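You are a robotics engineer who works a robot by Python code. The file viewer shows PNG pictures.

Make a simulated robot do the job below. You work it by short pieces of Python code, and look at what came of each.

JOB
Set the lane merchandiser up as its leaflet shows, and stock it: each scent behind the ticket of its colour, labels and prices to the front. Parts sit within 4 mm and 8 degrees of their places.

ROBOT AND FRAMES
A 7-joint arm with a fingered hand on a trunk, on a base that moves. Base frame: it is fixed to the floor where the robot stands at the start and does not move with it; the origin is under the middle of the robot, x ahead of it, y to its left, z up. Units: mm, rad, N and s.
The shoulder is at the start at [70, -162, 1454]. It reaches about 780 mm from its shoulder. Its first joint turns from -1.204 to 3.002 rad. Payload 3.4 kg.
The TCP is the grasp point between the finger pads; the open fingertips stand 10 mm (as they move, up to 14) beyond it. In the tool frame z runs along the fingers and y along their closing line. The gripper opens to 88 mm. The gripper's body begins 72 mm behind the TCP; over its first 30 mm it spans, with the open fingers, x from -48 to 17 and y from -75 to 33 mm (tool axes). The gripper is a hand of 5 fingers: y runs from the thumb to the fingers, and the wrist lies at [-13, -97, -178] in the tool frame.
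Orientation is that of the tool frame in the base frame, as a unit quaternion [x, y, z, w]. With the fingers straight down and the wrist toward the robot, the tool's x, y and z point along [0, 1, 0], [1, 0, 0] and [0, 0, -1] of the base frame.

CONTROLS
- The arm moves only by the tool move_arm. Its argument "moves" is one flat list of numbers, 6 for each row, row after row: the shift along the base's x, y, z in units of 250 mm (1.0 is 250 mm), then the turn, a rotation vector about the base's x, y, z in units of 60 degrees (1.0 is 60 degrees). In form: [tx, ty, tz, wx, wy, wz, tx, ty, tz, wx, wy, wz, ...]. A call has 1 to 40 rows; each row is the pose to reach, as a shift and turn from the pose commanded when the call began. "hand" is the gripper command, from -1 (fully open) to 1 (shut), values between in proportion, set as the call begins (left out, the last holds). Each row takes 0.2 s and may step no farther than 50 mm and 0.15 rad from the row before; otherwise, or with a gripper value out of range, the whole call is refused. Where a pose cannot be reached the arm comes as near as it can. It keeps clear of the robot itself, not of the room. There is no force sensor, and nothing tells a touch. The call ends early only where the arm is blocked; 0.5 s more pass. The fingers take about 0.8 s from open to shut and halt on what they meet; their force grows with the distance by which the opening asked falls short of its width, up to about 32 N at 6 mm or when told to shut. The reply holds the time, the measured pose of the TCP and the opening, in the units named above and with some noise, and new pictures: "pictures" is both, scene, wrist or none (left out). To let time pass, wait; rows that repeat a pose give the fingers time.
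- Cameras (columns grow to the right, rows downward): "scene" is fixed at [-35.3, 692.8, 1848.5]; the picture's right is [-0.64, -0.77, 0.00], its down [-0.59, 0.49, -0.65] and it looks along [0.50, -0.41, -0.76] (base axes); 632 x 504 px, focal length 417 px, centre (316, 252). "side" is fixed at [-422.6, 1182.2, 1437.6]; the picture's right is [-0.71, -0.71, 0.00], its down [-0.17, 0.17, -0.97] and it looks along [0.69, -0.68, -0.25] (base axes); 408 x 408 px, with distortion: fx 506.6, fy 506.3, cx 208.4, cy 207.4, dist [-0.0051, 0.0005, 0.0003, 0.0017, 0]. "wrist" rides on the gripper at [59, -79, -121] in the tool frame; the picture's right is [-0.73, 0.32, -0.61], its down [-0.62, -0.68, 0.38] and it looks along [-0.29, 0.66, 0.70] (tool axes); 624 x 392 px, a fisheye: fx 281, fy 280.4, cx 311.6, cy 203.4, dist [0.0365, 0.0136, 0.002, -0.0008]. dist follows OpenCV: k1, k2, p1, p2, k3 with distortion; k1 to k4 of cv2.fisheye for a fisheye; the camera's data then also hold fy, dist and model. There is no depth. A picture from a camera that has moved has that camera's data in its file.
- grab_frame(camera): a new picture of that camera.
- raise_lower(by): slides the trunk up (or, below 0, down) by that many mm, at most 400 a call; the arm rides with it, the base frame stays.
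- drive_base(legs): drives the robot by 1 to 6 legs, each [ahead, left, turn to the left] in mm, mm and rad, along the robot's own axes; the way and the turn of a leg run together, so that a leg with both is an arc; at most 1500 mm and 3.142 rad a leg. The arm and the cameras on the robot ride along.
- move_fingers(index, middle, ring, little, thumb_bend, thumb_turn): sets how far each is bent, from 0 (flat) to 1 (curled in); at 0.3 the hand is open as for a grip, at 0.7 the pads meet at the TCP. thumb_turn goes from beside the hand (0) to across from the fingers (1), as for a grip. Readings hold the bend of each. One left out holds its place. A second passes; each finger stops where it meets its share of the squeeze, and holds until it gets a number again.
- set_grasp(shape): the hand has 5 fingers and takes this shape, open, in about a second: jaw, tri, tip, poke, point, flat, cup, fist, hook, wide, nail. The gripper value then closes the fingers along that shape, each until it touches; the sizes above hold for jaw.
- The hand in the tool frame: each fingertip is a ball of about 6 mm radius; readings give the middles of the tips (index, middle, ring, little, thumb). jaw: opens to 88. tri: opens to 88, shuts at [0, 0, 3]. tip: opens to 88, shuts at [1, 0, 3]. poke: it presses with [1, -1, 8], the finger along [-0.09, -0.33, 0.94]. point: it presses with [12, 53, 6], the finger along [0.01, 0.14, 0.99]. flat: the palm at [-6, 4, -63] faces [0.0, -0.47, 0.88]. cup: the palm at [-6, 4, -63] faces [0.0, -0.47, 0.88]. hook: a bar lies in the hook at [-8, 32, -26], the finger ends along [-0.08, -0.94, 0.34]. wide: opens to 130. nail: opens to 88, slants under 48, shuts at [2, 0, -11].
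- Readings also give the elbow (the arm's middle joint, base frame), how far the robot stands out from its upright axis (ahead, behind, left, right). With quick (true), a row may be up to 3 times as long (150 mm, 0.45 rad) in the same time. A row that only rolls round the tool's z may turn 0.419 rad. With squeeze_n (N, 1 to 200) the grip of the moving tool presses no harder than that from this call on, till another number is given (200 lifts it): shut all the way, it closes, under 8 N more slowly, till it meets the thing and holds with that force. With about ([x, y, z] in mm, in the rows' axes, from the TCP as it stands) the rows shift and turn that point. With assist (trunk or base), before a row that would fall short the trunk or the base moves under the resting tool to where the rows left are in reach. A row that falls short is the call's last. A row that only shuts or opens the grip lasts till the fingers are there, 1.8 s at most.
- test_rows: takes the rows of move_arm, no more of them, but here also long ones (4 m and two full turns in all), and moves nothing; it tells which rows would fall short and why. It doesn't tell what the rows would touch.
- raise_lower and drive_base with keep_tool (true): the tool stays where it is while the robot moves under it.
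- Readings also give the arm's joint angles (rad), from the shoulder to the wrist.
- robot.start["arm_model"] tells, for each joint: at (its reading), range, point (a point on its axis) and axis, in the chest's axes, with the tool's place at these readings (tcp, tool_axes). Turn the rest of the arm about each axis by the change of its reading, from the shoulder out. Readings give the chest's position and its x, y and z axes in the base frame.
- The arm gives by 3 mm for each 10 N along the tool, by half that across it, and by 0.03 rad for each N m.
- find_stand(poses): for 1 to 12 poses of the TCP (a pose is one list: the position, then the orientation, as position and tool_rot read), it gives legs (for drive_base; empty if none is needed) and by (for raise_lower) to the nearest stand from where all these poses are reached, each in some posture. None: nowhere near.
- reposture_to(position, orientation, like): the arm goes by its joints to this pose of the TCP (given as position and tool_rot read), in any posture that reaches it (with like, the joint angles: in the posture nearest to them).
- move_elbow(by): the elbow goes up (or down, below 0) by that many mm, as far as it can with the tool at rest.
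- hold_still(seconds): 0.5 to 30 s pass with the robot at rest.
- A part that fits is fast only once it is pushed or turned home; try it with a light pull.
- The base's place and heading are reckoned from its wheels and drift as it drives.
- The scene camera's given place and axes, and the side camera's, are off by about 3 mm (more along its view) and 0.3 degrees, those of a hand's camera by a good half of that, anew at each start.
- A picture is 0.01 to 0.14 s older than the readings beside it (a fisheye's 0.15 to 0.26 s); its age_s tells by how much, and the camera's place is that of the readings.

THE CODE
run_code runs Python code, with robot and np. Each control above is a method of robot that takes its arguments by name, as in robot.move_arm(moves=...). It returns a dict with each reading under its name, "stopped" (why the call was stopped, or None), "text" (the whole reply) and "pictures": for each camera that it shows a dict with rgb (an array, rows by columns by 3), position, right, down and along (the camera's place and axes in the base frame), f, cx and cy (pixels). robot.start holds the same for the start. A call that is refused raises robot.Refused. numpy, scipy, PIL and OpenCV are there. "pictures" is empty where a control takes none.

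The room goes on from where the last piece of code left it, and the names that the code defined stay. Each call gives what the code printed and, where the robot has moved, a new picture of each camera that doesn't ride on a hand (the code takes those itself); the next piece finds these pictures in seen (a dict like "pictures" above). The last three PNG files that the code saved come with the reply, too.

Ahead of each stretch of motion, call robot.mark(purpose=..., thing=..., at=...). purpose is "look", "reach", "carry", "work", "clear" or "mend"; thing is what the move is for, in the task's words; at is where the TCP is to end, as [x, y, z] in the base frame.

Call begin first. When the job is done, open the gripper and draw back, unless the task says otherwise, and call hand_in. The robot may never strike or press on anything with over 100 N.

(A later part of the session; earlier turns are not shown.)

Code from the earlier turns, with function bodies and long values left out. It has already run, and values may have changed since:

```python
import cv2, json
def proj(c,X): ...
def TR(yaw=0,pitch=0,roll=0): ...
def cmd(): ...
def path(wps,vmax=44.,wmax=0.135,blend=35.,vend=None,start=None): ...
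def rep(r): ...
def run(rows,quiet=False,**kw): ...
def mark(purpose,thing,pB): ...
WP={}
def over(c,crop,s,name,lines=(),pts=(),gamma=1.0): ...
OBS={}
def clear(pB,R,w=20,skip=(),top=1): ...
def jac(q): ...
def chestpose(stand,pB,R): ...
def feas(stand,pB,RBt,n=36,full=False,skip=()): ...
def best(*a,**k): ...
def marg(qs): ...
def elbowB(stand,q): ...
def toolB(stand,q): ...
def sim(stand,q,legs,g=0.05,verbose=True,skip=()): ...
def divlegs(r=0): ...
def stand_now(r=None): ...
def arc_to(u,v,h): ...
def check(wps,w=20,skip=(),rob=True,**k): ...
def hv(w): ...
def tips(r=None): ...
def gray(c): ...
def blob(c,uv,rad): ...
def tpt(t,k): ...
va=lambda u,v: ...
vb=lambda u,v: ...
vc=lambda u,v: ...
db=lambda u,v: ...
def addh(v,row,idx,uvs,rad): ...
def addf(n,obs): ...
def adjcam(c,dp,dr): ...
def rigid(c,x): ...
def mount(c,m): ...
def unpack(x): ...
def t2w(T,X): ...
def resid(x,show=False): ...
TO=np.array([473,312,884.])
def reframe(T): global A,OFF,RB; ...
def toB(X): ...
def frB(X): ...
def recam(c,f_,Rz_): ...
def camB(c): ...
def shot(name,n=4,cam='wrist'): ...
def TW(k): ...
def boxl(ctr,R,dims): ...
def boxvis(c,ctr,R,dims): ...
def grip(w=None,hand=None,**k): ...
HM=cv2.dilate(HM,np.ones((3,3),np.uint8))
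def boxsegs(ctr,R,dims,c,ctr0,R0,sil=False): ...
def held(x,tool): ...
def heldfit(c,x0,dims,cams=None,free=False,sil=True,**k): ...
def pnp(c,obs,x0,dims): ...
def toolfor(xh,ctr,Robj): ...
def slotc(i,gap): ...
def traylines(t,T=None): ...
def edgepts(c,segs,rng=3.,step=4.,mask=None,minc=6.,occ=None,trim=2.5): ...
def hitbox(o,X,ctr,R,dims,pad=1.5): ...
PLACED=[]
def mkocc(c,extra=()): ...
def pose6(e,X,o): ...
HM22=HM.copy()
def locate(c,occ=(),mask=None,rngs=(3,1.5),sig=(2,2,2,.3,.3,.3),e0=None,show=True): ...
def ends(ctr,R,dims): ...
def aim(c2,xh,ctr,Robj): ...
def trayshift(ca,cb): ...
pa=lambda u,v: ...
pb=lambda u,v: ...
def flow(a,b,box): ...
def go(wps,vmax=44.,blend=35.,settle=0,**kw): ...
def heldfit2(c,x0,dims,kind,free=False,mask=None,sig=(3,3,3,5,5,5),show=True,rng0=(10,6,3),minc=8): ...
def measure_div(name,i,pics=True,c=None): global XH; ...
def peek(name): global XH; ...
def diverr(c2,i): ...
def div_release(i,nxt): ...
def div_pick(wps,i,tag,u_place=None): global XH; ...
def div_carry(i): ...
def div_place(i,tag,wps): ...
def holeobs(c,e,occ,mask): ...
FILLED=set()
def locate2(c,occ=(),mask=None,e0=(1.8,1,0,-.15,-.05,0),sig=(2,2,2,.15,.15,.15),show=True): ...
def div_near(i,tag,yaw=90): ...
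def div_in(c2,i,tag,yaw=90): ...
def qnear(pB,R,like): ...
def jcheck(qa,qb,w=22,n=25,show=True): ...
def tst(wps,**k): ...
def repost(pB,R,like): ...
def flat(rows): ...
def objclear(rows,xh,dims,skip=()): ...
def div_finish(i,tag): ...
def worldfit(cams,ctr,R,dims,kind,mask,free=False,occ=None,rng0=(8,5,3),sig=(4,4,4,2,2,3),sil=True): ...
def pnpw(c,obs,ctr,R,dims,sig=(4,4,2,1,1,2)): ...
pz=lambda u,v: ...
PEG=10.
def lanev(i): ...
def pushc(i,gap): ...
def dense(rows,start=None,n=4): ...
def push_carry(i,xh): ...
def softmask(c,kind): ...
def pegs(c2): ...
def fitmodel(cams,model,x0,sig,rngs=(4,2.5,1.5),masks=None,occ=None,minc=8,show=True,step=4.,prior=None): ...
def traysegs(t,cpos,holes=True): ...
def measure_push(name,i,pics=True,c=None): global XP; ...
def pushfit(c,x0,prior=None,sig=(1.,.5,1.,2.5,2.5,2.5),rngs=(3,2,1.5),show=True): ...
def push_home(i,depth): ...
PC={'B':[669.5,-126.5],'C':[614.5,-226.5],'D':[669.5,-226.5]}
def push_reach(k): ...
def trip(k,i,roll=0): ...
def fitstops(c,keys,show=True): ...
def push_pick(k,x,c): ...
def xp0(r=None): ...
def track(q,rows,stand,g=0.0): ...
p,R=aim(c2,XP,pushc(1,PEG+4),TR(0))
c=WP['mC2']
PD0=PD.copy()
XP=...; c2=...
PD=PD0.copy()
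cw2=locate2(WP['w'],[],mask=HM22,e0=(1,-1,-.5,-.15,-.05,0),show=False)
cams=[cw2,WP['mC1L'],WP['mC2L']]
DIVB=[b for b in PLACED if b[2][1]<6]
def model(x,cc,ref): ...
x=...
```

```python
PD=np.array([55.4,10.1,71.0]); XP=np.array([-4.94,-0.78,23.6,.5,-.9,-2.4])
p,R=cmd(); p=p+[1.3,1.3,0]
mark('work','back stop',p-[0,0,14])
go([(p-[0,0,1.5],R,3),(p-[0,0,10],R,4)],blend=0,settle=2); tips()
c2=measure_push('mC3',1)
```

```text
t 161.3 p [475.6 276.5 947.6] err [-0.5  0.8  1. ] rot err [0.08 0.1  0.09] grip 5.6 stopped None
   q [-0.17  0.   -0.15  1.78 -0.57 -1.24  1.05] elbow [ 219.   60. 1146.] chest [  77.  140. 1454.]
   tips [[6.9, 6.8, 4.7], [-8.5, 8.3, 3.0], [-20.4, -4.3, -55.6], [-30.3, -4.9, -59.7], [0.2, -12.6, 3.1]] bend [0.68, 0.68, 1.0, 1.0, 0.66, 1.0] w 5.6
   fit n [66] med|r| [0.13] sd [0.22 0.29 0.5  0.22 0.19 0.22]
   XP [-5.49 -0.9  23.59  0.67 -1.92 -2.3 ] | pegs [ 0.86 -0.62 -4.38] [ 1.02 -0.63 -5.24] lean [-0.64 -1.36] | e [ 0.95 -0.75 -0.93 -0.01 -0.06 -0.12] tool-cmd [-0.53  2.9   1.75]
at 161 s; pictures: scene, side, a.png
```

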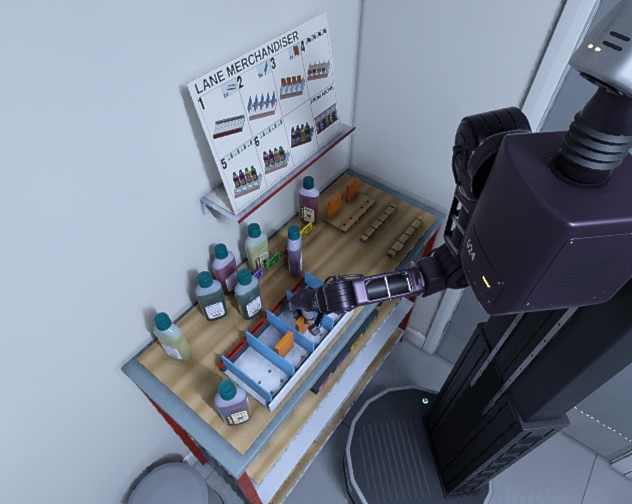

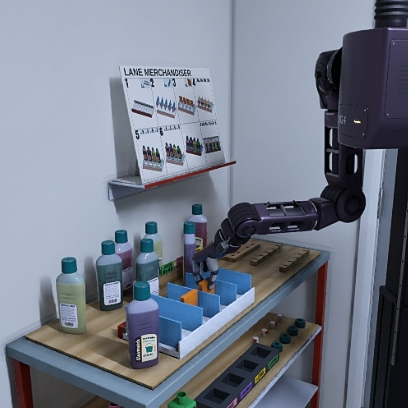

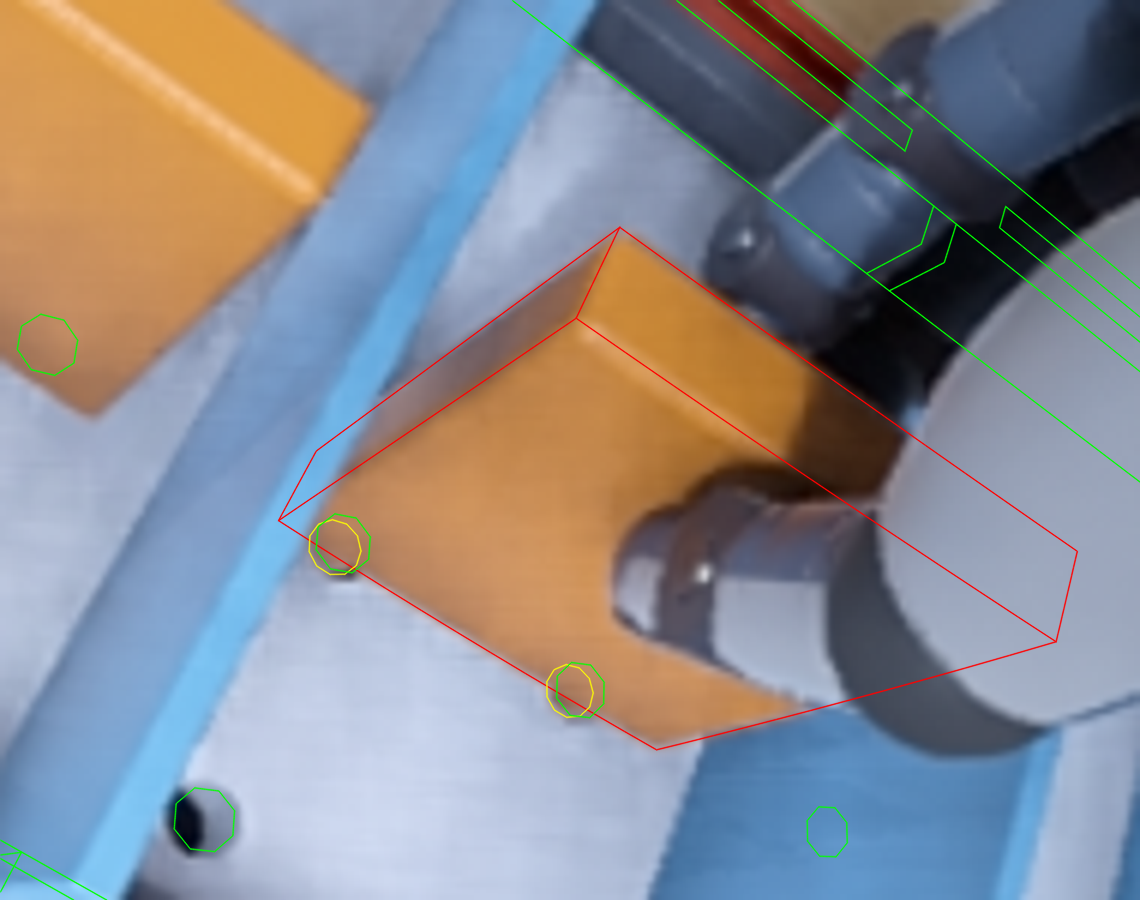

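```python
def push_press(i,depth):
    p,R=cmd(); p=p-[0,0,depth]; mark('work','back stop',p)
    run([(p+[0,0,d],R) for d in (1.5,-1.5,-3,-3)]); tips()
def push_release(i):
    p,R=cmd(); mark('clear','back stop',p+[0,0,45]); grip(28)
    PLACED.append((pushc(i,0),TR(0),PD)); FILLED.update({(0,2*i),(0,2*i+1)}); OBS['s%d'%i]=((468,lanev(i)-28,884),(478,lanev(i)+28,955.5))
push_press(1,5)
c2=measure_push('mC4',1)
```

```text
t 162.2 p [476.5 277.  940.1] err [0.4 1.4 1.5] rot err [ 0.07 -0.06 -0.07] grip 5.6 stopped None
   q [-0.17  0.   -0.14  1.75 -0.58 -1.22  1.07] elbow [ 219.   60. 1146.] chest [  76.  140. 1454.]
   tips [[6.9, 6.8, 4.7], [-8.5, 8.3, 3.0], [-20.4, -4.3, -55.6], [-30.3, -4.9, -59.7], [0.2, -12.6, 3.1]] bend [0.68, 0.68, 1.0, 1.0, 0.66, 1.0] w 5.6
   fit n [70] med|r| [0.11] sd [0.21 0.28 0.48 0.25 0.18 0.2 ]
   XP [-5.38 -0.99 23.38  0.02 -1.37 -2.57] | pegs [  1.03  -0.49 -11.72] [  1.03  -0.49 -12.21] lean [ 0.12 -0.77] | e [ 0.94 -2.39 -0.51 -0.16  0.01 -0.05] tool-cmd [-0.98  2.43  2.4 ]
at 162 s; pictures: scene, side, a.png
```

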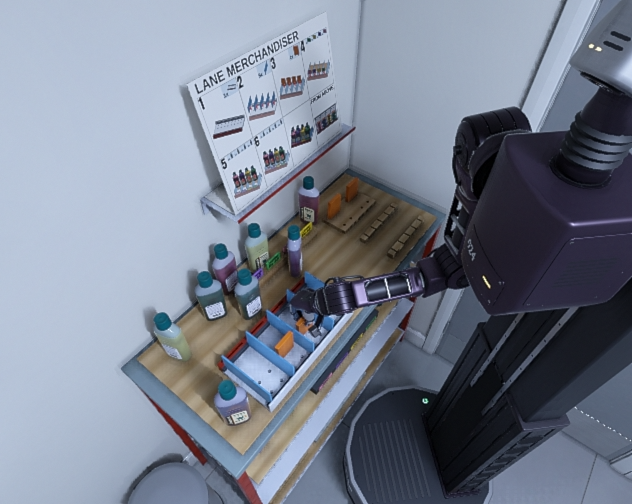

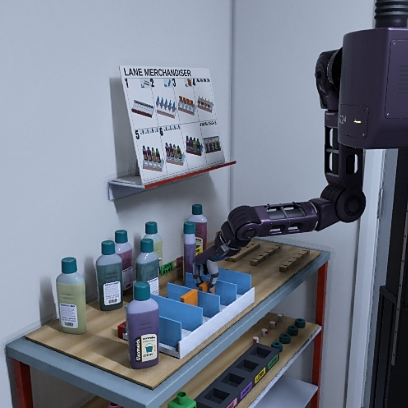

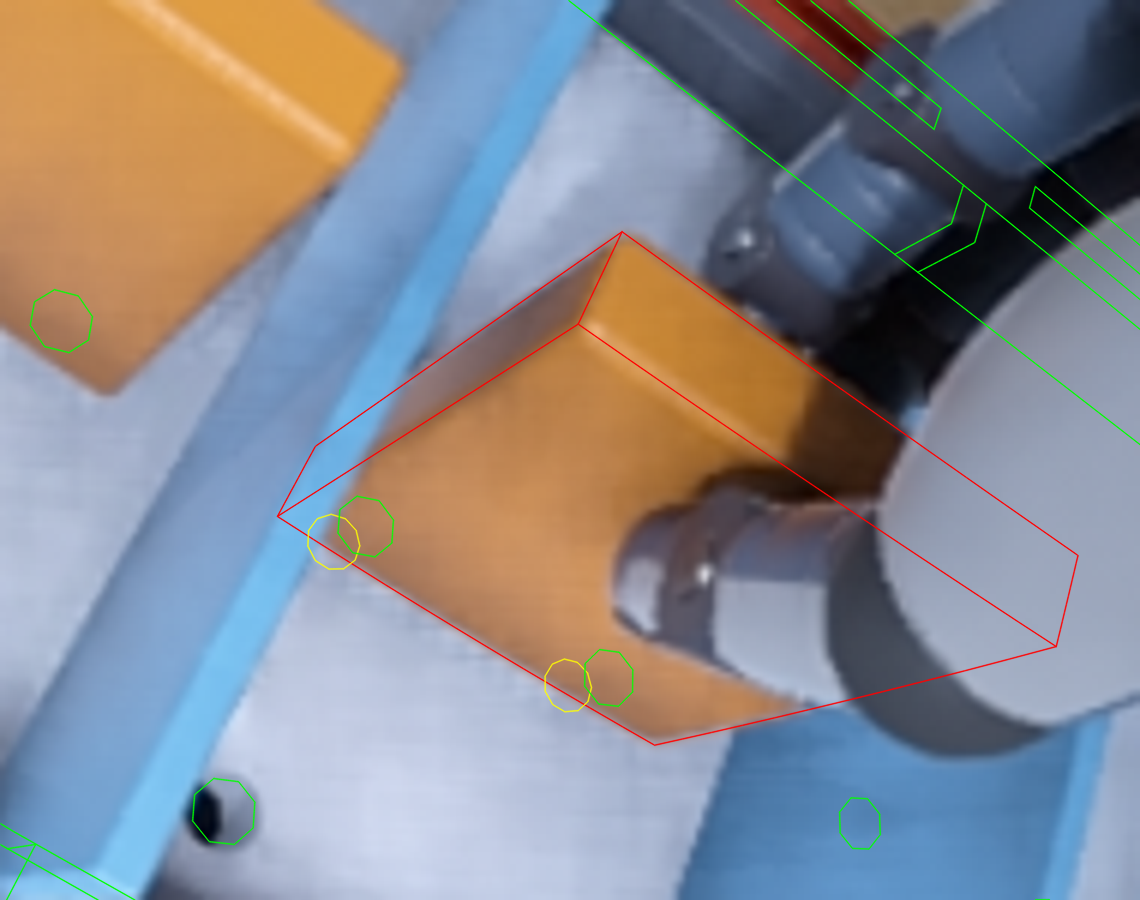

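```python
push_release(1)
wps=push_reach('D'); check(wps,w=28,skip=('pD','s1'),rob=False)
r,_=tst(wps); print(r['text'].split('\n')[0])
assert r['text'].startswith('every')
mark('reach','back stop',wps[-1][0])
r=go(wps,settle=2)
c=shot('hD',4); x=fitstops(c,'BD'); print(x,c['tool'][0])
```

```text
tips [[6.8, 20.2, 3.6], [-8.3, 20.0, 3.2], [-21.2, -4.9, -47.4], [-30.0, -7.4, -52.4], [-0.6, -20.4, 1.9]] bend [0.57, 0.57, 0.96, 0.97, 0.56, 1.0] w 29.7
rows 16 marg 0.16 j 6 q2min 0.26 qend [-0.3   1.38  0.29  0.68  0.84  0.38  1.48] hand (11.6, 'd1') arm 96
every row is in reach
t 168.3 p [ 669.8 -226.   974.3] err [ 0.3  0.5 -0.7] rot err [ 0.09  0.07 -0.08] grip 29.3 stopped None
   q [-0.52  1.29 -0.61  0.83  0.77  0.22  1.3 ] elbow [ 423. -156. 1355.] chest [  78.  139. 1455.]
   fit n [28] med|r| [0.07] sd [1.08 1.08 1.85]
   fit n [105] med|r| [0.13] sd [0.13 0.11 0.26]
[-1.63  2.32  0.79] [ 669.72 -227.58  975.23]
at 168 s; pictures: scene, side, a.png
```

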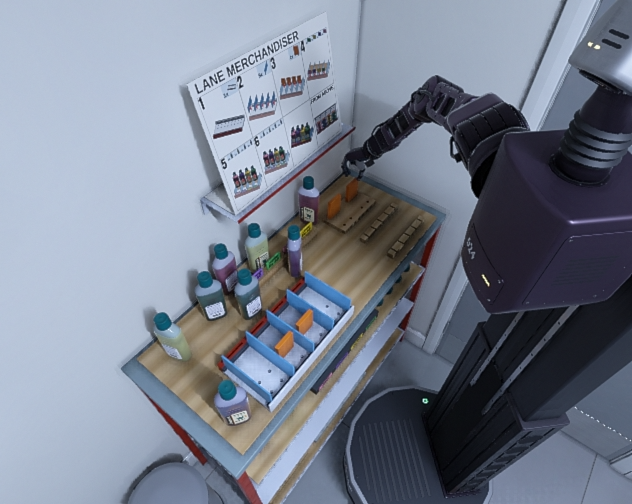

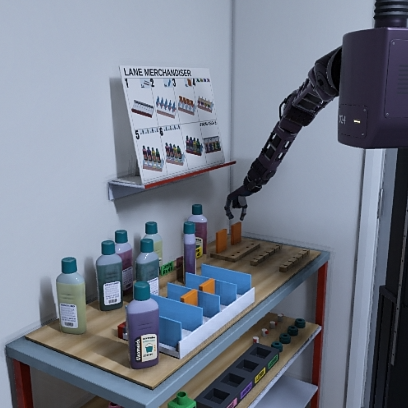

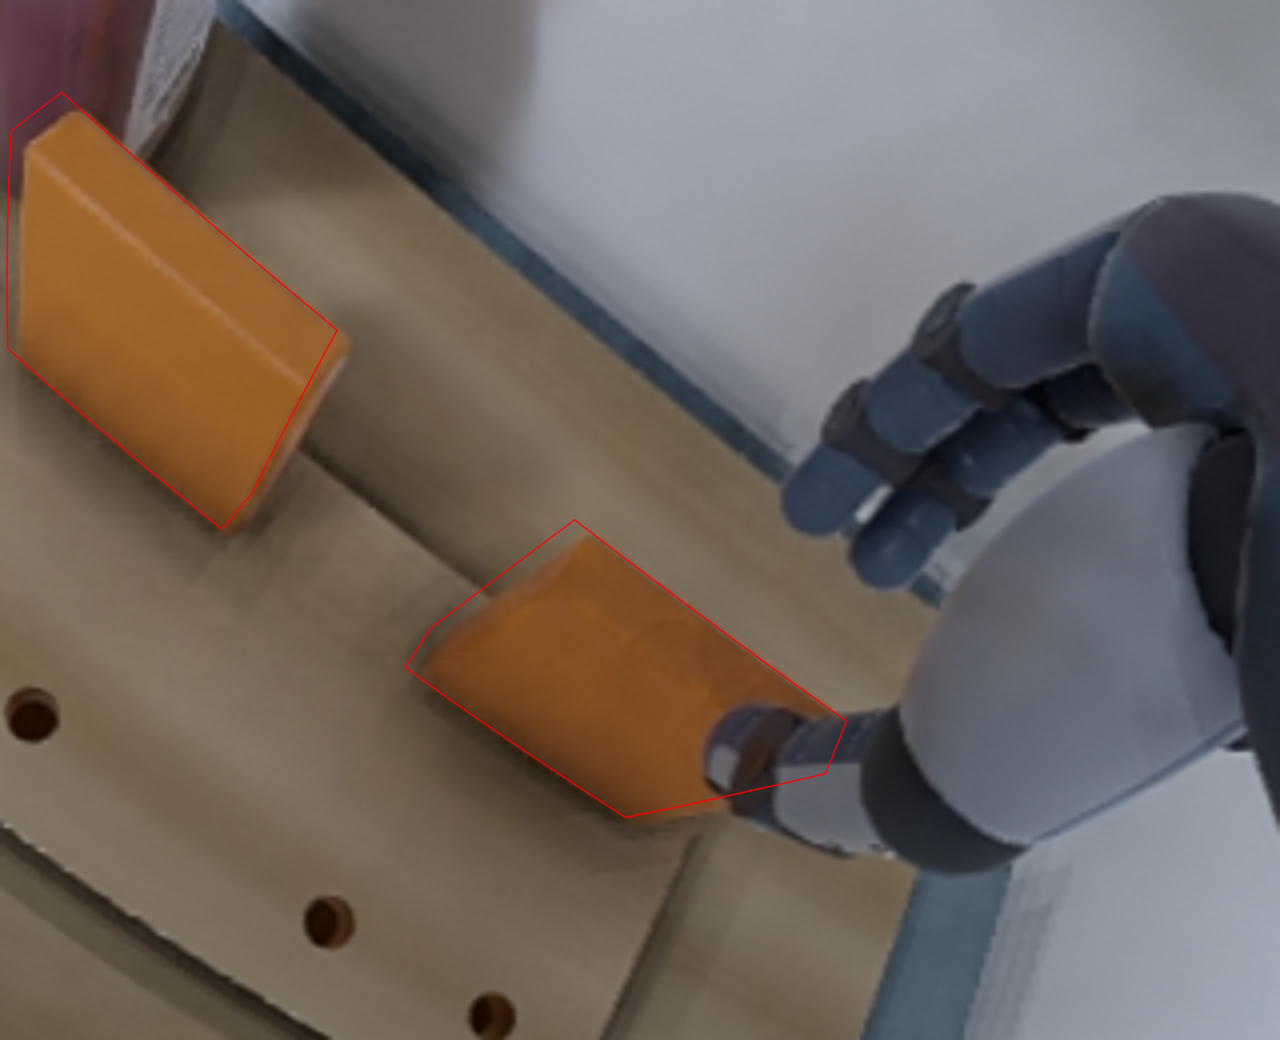

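```python
def edgescore(c,segs,mask=None):
    g=c.get('g2')
    if g is None:
        I=cv2.GaussianBlur(c['rgb'].astype(np.float32),(0,0),.8); g=c['g2']=(cv2.Sobel(I,cv2.CV_32F,1,0)/8,cv2.Sobel(I,cv2.CV_32F,0,1)/8)
    tot=0;n=0
    for s in segs:
        uv=proj(c,np.linspace(s[0],s[1],14)); t=np.gradient(uv,axis=0); L=np.linalg.norm(t,axis=1); nn=np.c_[-t[:,1],t[:,0]]/(L[:,None]+1e-9)
        m=uv.astype(np.float32)[None]; gx=cv2.remap(g[0],m[...,0],m[...,1],cv2.INTER_LINEAR)[0]; gy=cv2.remap(g[1],m[...,0],m[...,1],cv2.INTER_LINEAR)[0]
        v=np.sqrt(np.minimum(np.linalg.norm(gx*nn[:,:1]+gy*nn[:,1:],axis=1),25))
        if mask is not None:
            ij=np.clip(uv.round().astype(int),0,[mask.shape[1]-1,mask.shape[0]-1]); v=v*(mask[ij[:,1],ij[:,0]]==0)
        tot+=(v*L)[1:-1].sum()
    return tot
def fitstops(c,keys,show=True):
    def model(x,cc,ref):
        S=[]
        for k in keys:
            u,v=PC[k]; ctr=np.array([u,v,916.])+x[:3]; c0=np.array([u,v,916.])+ref[:3]
            S+=boxsegs(ctr,TR(0),PD,cc,c0,TR(0),True)
        return S
    G=[np.array([a,b,0.]) for a in np.arange(-6,6.1,1) for b in np.arange(-6,6.1,1)]
    x=max(G,key=lambda x:edgescore(c,model(x,c,x),HM22))
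    x=fitmodel([c],model,x,[2,2,1],rngs=(2,1.5),masks=[HM22],step=3,show=show)
    L=model(x,c,x); over(c,(100,100,420,360),4,'a.png',lines=[[a[0],a[1]] for a in L],gamma=.8)
    return x
print(HM22.dtype,HM22[300,500],HM22[100,200])
x=fitstops(c,'BD'); print(x)
```

```text
uint8 1 0
   fit n [164] med|r| [0.15] sd [0.06 0.05 0.14]
[-1.67 -0.73  0.83]
at 168 s; pictures: a.png
```

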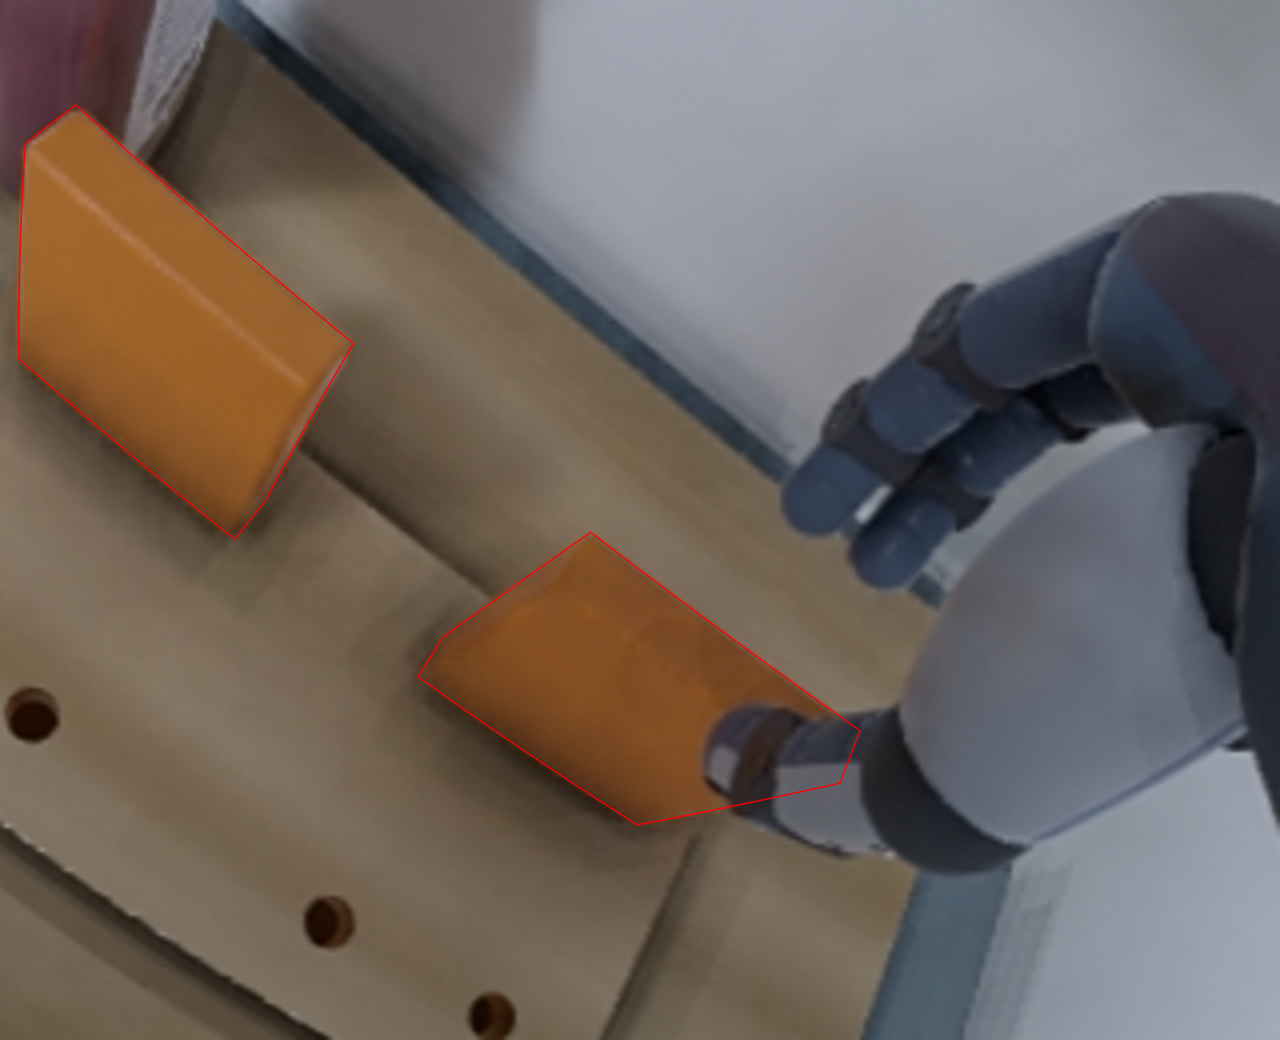

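```python
PD=np.array([54.8,10,70.0])
def heldstop(c):
    x0=xp0()+[0,0,-3,0,0,0]; best_=None
    for dx in (-3,-1.5,0,1.5):
        for dz in (-1.5,0,1.5):
            X_=pushfit(c,x0+[dx,0,dz,0,0,0],show=False); ctr,R=held(X_,c['tool']); s=edgescore(c,boxsegs(ctr,R,PD,c,ctr,R,False),HM)
            if best_ is None or s>best_[0]: best_=(s,X_)
    X_=best_[1]; ctr,R=held(X_,c['tool'])
    over(c,(180,180,370,330),6,'a.png',lines=[[a,b] for a,b in boxsegs(ctr,R,PD,c,ctr,R,False)],gamma=.8); print(x0,X_); return X_
push_pick('D',x+[1,-1.5,0],c)
c=shot('gD',6); XP=heldstop(c)
wps=push_carry(0,XP); check(wps,w=12,blend=12); print(objclear(dense(path(wps,blend=12)),XP+[0,0,5,0,0,0],PD+[0,0,10]))
```

```text
t 169.4 p [ 667.7 -225.7  938.1] err [-0.9  0.3 -0.3] rot err [ 0.1   0.23 -0.08] grip 29.3 stopped None
   q [-0.2   1.14 -0.9   0.53  0.55  0.33  1.5 ] elbow [ 420. -129. 1306.] chest [  78.  139. 1455.]
   tips [[7.3, 8.1, 3.8], [-7.8, 8.6, 2.5], [-20.7, -6.2, -47.2], [-30.5, -7.6, -52.1], [-0.5, -14.4, 1.3]] bend [0.68, 0.69, 0.95, 0.97, 0.63, 1.0] w 8.5
t 172.3 p [ 669.1 -225.6  978.7] err [ 0.5  0.4 -1.7] rot err [ 0.09  0.07 -0.08] grip 6.9 stopped None
   q [-0.59  1.31 -0.54  0.87  0.82  0.21  1.25] elbow [ 419. -160. 1363.] chest [  78.  138. 1455.]
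   tips [[7.4, 8.3, 3.5], [-7.6, 6.7, 4.0], [-21.7, -5.4, -53.8], [-31.4, -6.2, -58.1], [1.1, -12.4, 2.2]] bend [0.68, 0.69, 1.0, 1.0, 0.65, 1.0] w 6.9
[-1.7  -2.45 22.    0.   -1.    6.09] [ 1.55 -1.48 19.77 -1.47  2.37  2.83]
rows 17 marg 0.32 j 6 q2min -0.02 qend [-0.13  0.05  0.99  1.87 -0.17 -0.99  0.7 ] hand (14.8, 'd0') arm 103
   every row is in reach
(8.7, 'd1')
at 172 s; pictures: scene, side, a.png
```

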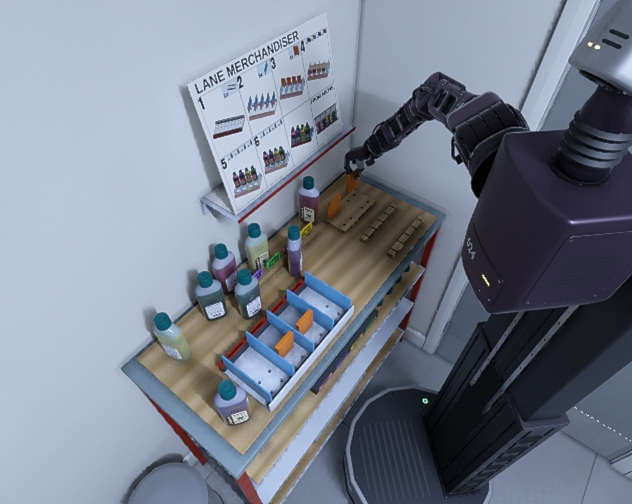

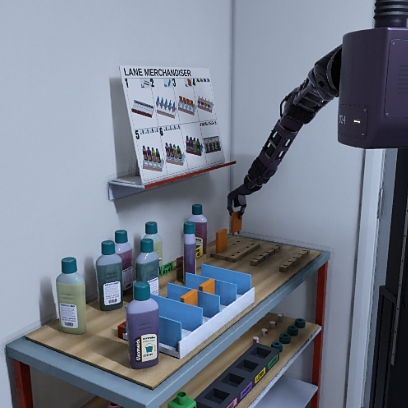

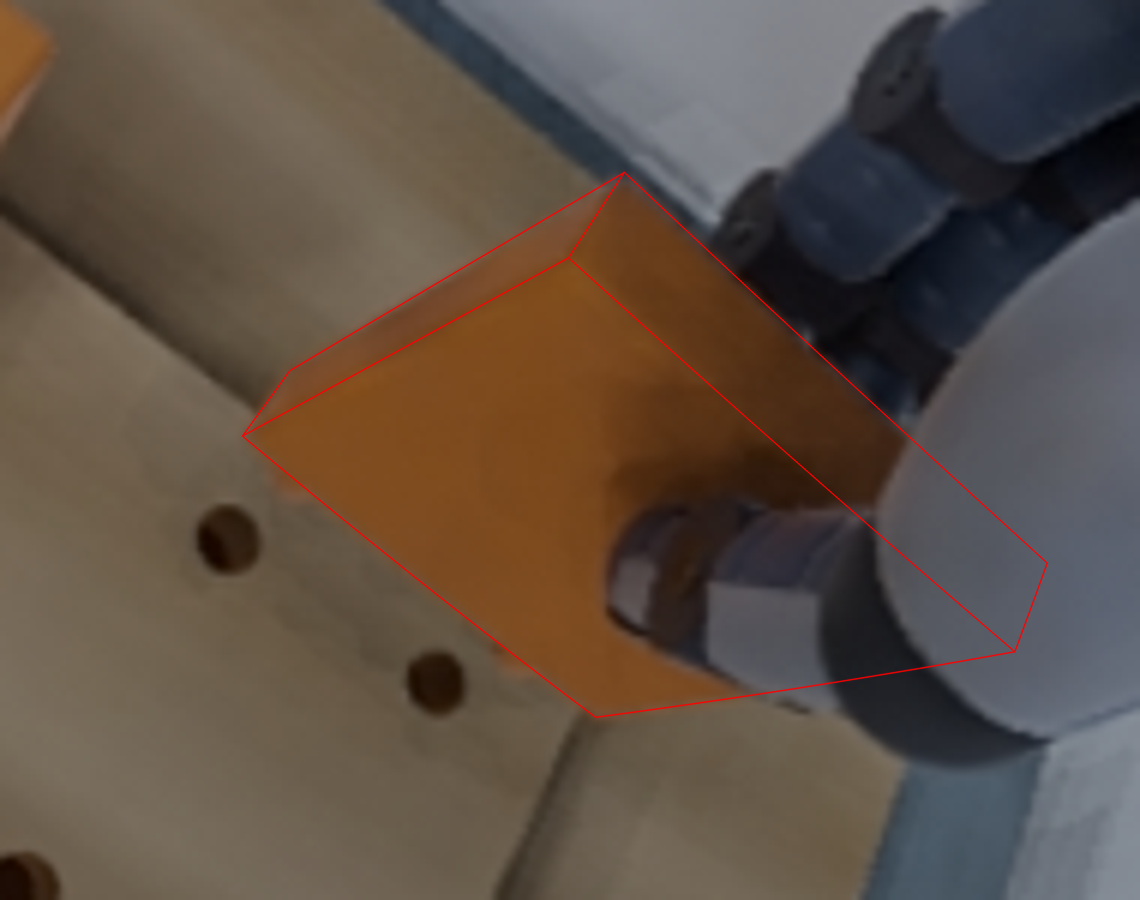

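```python
mark('carry','back stop',wps[-1][0]-[0,0,22])
r=go(wps,blend=12,settle=2); tips()
c=shot('mD1',6); XP=heldstop(c)
c2=measure_push('mD1',0,c=c)
```

```text
t 177.0 p [476.7 194.4 962.5] err [-0.3  0.4  0.7] rot err [ 0.21 -0.28 -0.14] grip 6.9 stopped None
   q [-0.36  0.16 -0.05  1.99 -0.38 -1.23  0.9 ] elbow [ 217.  -13. 1157.] chest [  76.  139. 1454.]
   tips [[7.4, 8.3, 3.5], [-6.5, 7.3, 2.9], [-21.3, -2.8, -55.3], [-30.8, -4.3, -59.1], [0.9, -12.8, 1.9]] bend [0.68, 0.7, 1.0, 1.0, 0.65, 1.0] w 6.9
[-1.7  -2.5  22.    0.   -1.    4.11] [ 1.27 -1.67 21.07 -1.17 -1.08  4.68]
   fit n [87] med|r| [0.14] sd [0.14 0.22 0.4  0.16 0.15 0.21]
   XP [ 1.25 -1.63 21.1  -1.11 -1.14  4.64] | pegs [-0.89  0.51 12.43] [ 0.28  0.43 10.36] lean [-0.27 -3.28] | e [ 1.08 -2.93 -2.21  0.03 -0.09 -0.03] tool-cmd [-1.95  3.31 -0.38]
at 177 s; pictures: scene, side, a.png
```

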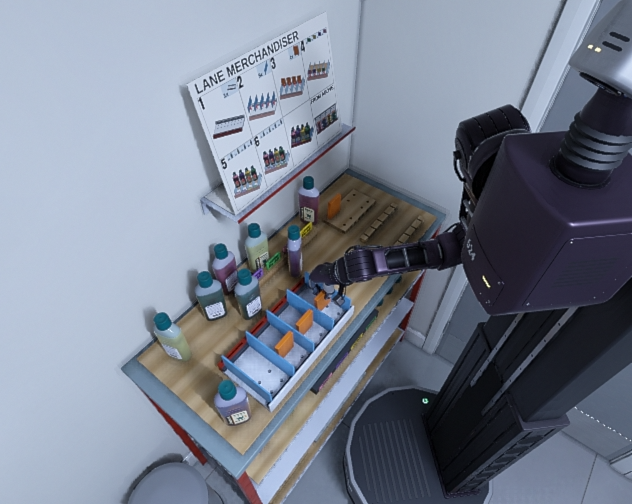

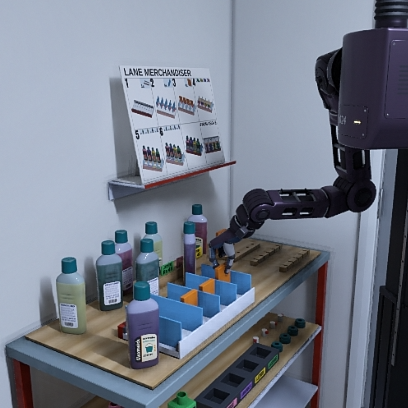

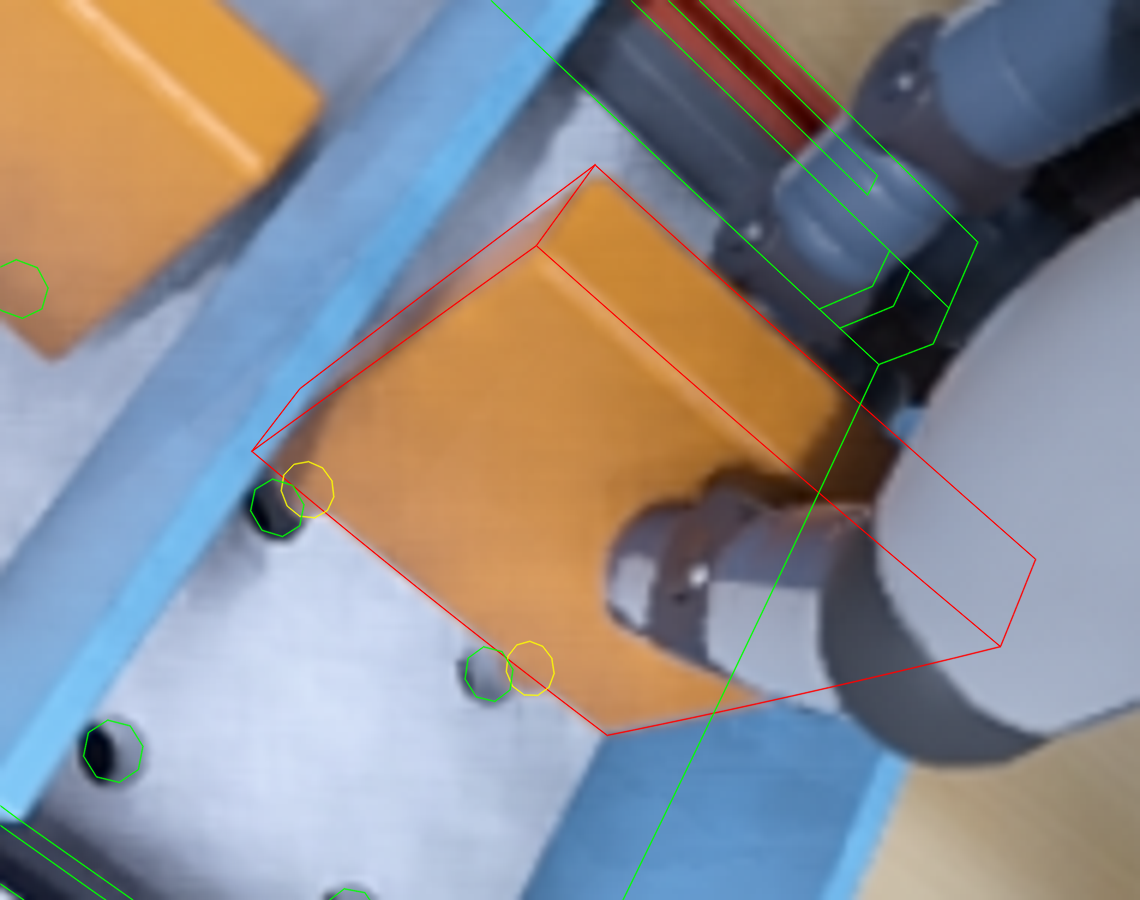

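```python
p,R=aim(c2,XP,pushc(0,PEG+4),TR(0))
go([(p+[.3,0,0],R,10)],blend=0,settle=2); tips()
c2=measure_push('mD2',0)
```

```text
t 178.0 p [477.2 190.3 953.1] err [-0.2  0.5 -1.3] rot err [0.22 0.23 0.24] grip 6.9 stopped None
   q [-0.39  0.23 -0.06  1.97 -0.3  -1.14  0.95] elbow [ 224.  -35. 1165.] chest [  76.  139. 1455.]
   tips [[7.4, 8.3, 3.5], [-6.5, 7.3, 2.9], [-21.3, -2.8, -55.3], [-30.8, -4.3, -59.1], [0.9, -12.8, 1.9]] bend [0.68, 0.7, 1.0, 1.0, 0.65, 1.0] w 6.9
   fit n [102] med|r| [0.22] sd [0.11 0.2  0.39 0.13 0.11 0.24]
   XP [ 1.46 -2.01 20.69 -1.43 -0.31  4.95] | pegs [-0.07 -0.53  4.03] [-0.03 -0.54  4.57] lean [-0.15  0.86] | e [ 1.2  -1.64 -1.09  0.05 -0.15  0.04] tool-cmd [-1.62  1.93 -0.52]
at 178 s; pictures: scene, side, a.png
```

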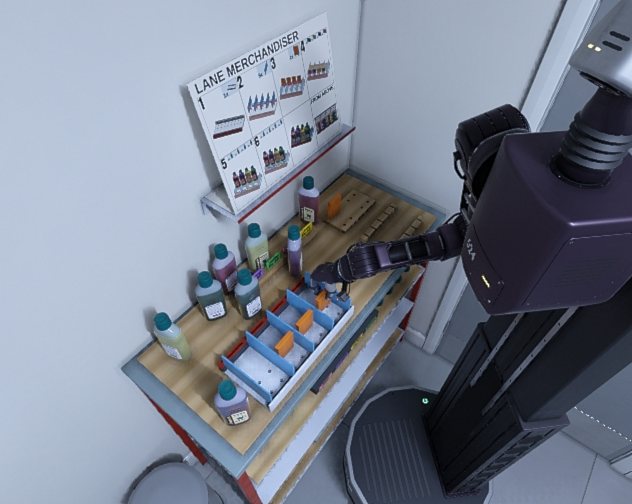

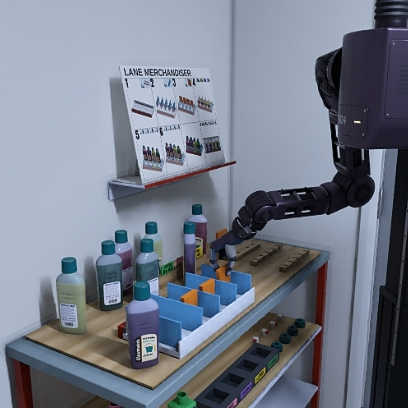

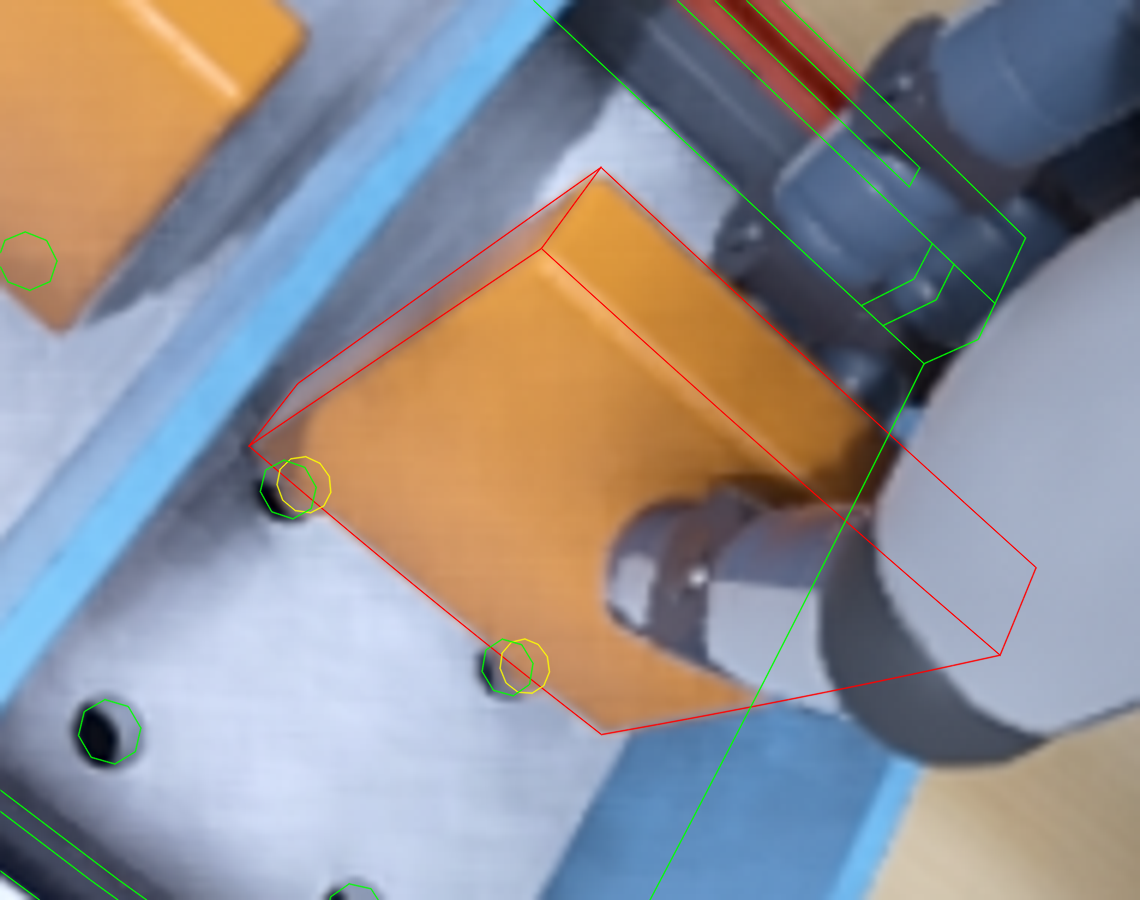

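```python
p,R=cmd(); p=p+[0,.5,0]
mark('work','back stop',p-[0,0,14])
go([(p-[0,0,10],R,4)],blend=0,settle=1); tips()
c2=measure_push('mD3',0)
```

```text
t 179.0 p [477.5 189.5 947.5] err [ 0.1 -0.8  3.1] rot err [0.46 0.13 0.33] grip 7.5 stopped None
   q [-0.39  0.23 -0.06  1.95 -0.3  -1.12  0.96] elbow [ 226.  -33. 1165.] chest [  76.  141. 1454.]
   tips [[6.4, 6.1, 3.1], [-7.3, 5.9, 1.2], [-21.3, -2.8, -55.3], [-30.8, -4.3, -59.1], [0.3, -12.7, 2.9]] bend [0.69, 0.71, 1.0, 1.0, 0.64, 1.0] w 7.5
   fit n [98] med|r| [0.22] sd [0.11 0.21 0.4  0.14 0.1  0.26]
   XP [ 1.08 -2.12 19.28 -1.53 -1.12  5.85] | pegs [ 0.7  -1.6   0.87] [ 1.26 -1.61  0.98] lean [0.17 0.17] | e [ 1.98 -2.05 -2.14 -0.01 -0.1  -0.08] tool-cmd [-0.88  1.28  4.71]
at 179 s; pictures: scene, side, a.png
```

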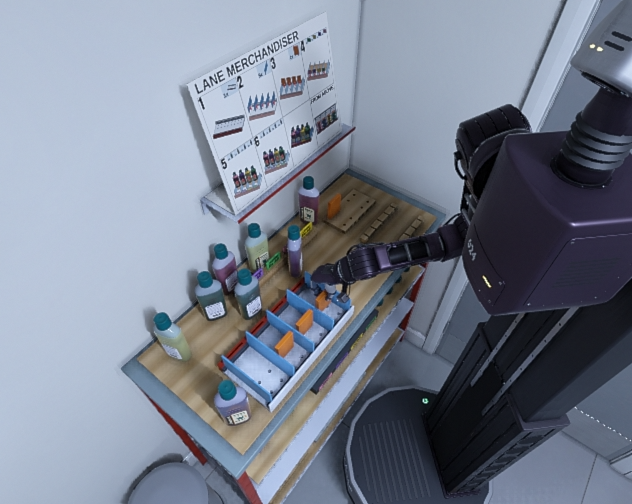

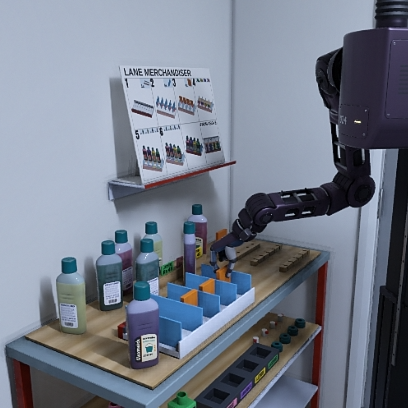

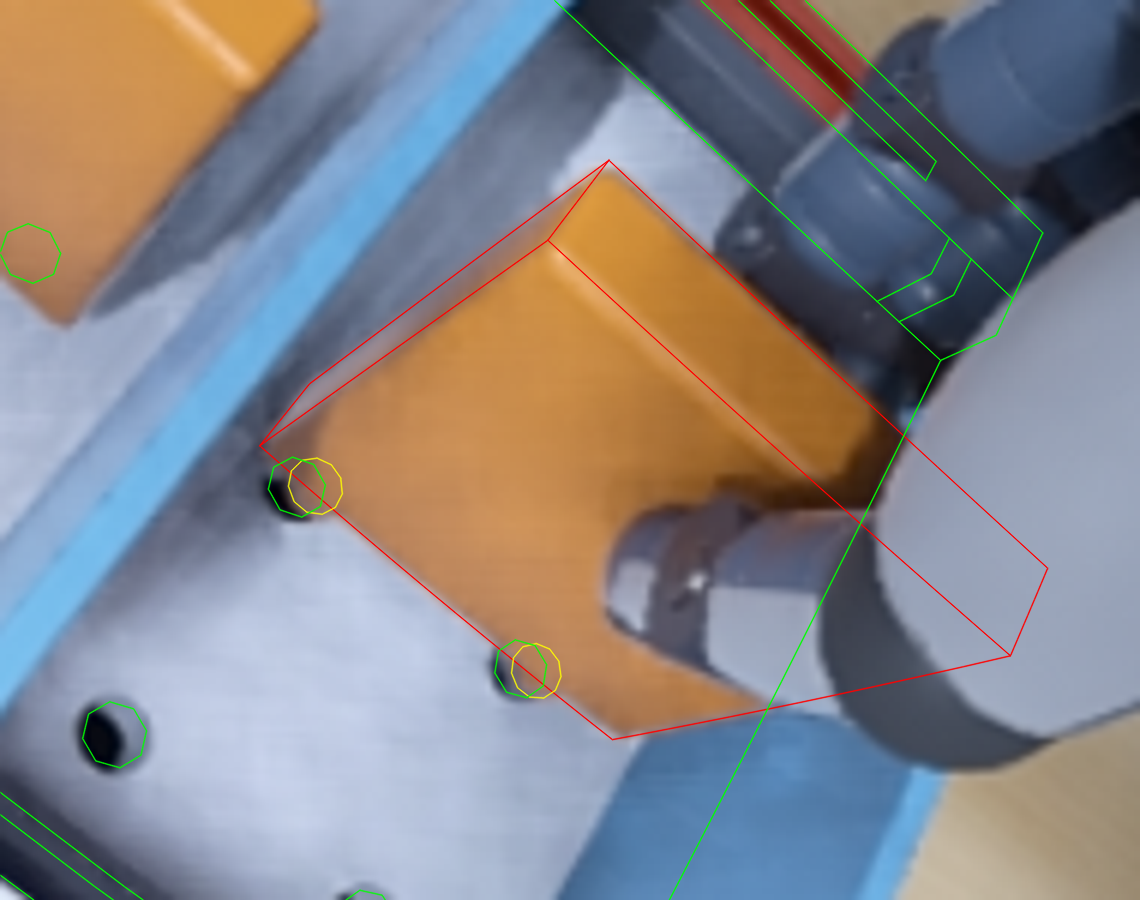

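```python
p,R=cmd()
mark('mend','back stop',p+[-1,2,-4])
go([(p+[0,0,5],R,4),(p+[-1.2,1.9,6],R,3)],blend=0,settle=2); tips()
c2=measure_push('mD4',0)
```

```text
t 179.9 p [475.5 192.4 949.1] err [-0.7  0.2 -1.3] rot err [0.29 0.14 0.24] grip 7.5 stopped None
   q [-0.39  0.22 -0.07  1.96 -0.31 -1.13  0.96] elbow [ 220.  -37. 1163.] chest [  78.  140. 1453.]
   tips [[6.8, 7.9, 3.2], [-7.3, 5.9, 1.2], [-21.3, -2.8, -55.3], [-30.8, -4.3, -59.1], [0.3, -12.7, 2.9]] bend [0.69, 0.7, 1.0, 1.0, 0.64, 1.0] w 7.5
   fit n [100] med|r| [0.2] sd [0.11 0.21 0.39 0.14 0.11 0.22]
   XP [ 1.52 -2.82 18.28 -0.55  0.8   4.17] | pegs [-2.45  1.5   2.02] [-2.88  1.48  3.19] lean [-1.06  1.85] | e [-0.23 -1.15  0.78  0.05 -0.12 -0.05] tool-cmd [-1.6   0.87 -0.67]
at 180 s; pictures: scene, side, a.png
```

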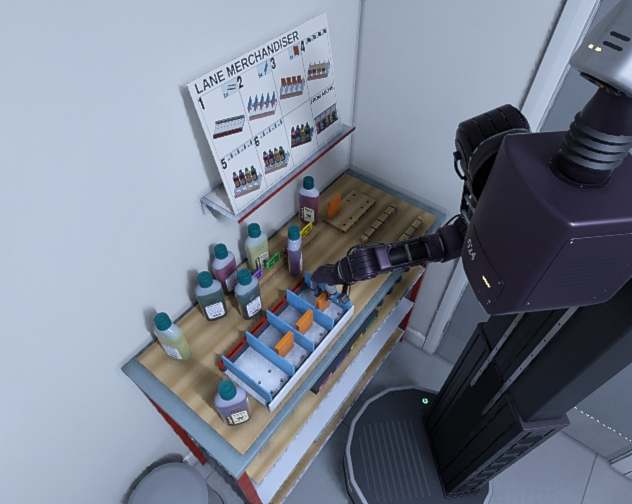

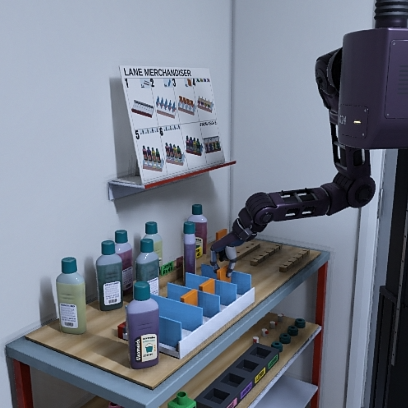

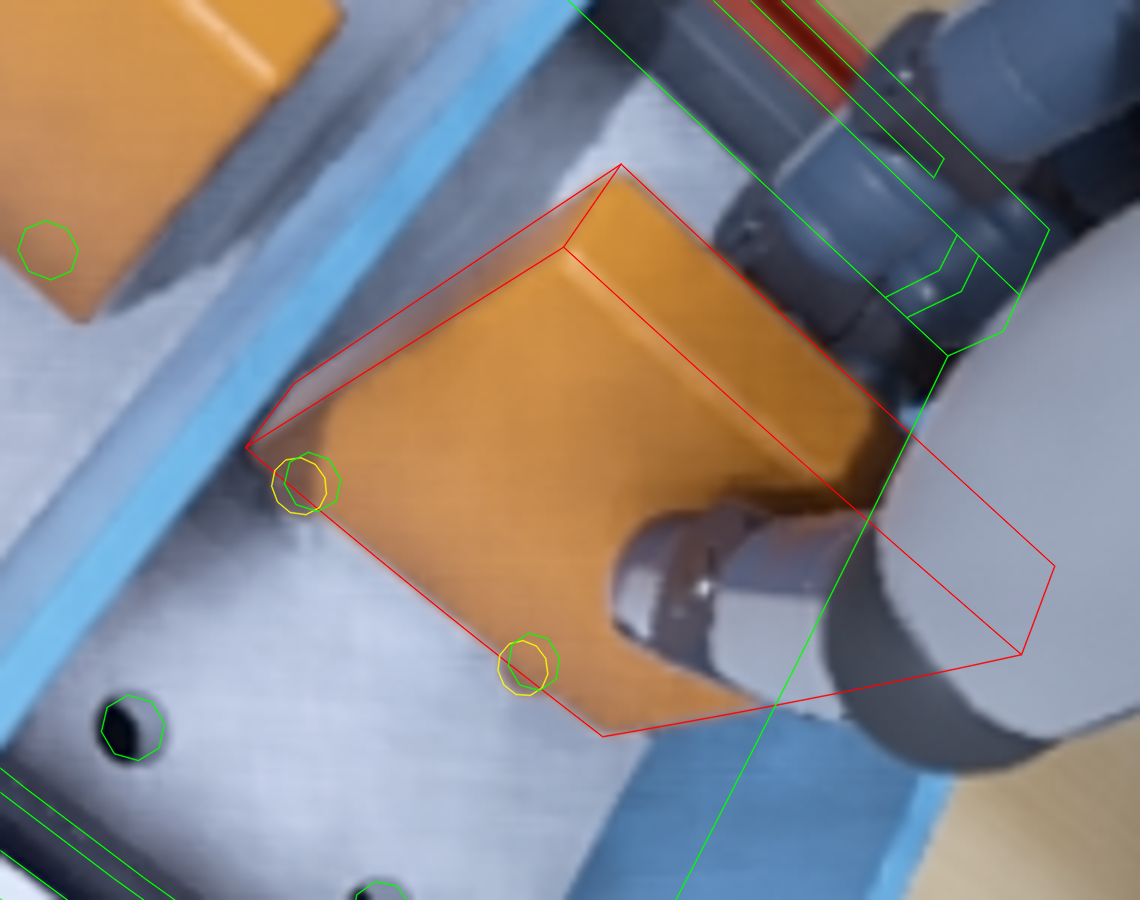

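```python
p,R=cmd()
go([(p+[1.7,-0.9,-1.5],R,3)],blend=0,settle=2); tips()
c2=measure_push('mD5',0)
```

```text
t 180.6 p [479.  191.3 947.5] err [ 1.1 -0.  -1.4] rot err [0.29 0.14 0.24] grip 7.4 stopped None
   q [-0.39  0.22 -0.06  1.95 -0.3  -1.13  0.96] elbow [ 223.  -36. 1162.] chest [  78.  139. 1453.]
   tips [[6.8, 7.9, 3.2], [-7.3, 5.9, 1.2], [-21.3, -2.8, -55.3], [-30.8, -4.3, -59.1], [0.3, -12.7, 2.9]] bend [0.69, 0.7, 1.0, 1.0, 0.65, 1.0] w 7.4
   fit n [102] med|r| [0.16] sd [0.1  0.2  0.37 0.13 0.11 0.21]
   XP [ 1.75 -2.99 17.76 -0.81  0.94  4.33] | pegs [-1.37  1.64  1.36] [-1.68  1.61  2.65] lean [-0.83  2.05] | e [-0.21 -1.76 -0.98 -0.03 -0.06  0.02] tool-cmd [-2.15  1.52 -0.3 ]
at 181 s; pictures: scene, side, a.png
```

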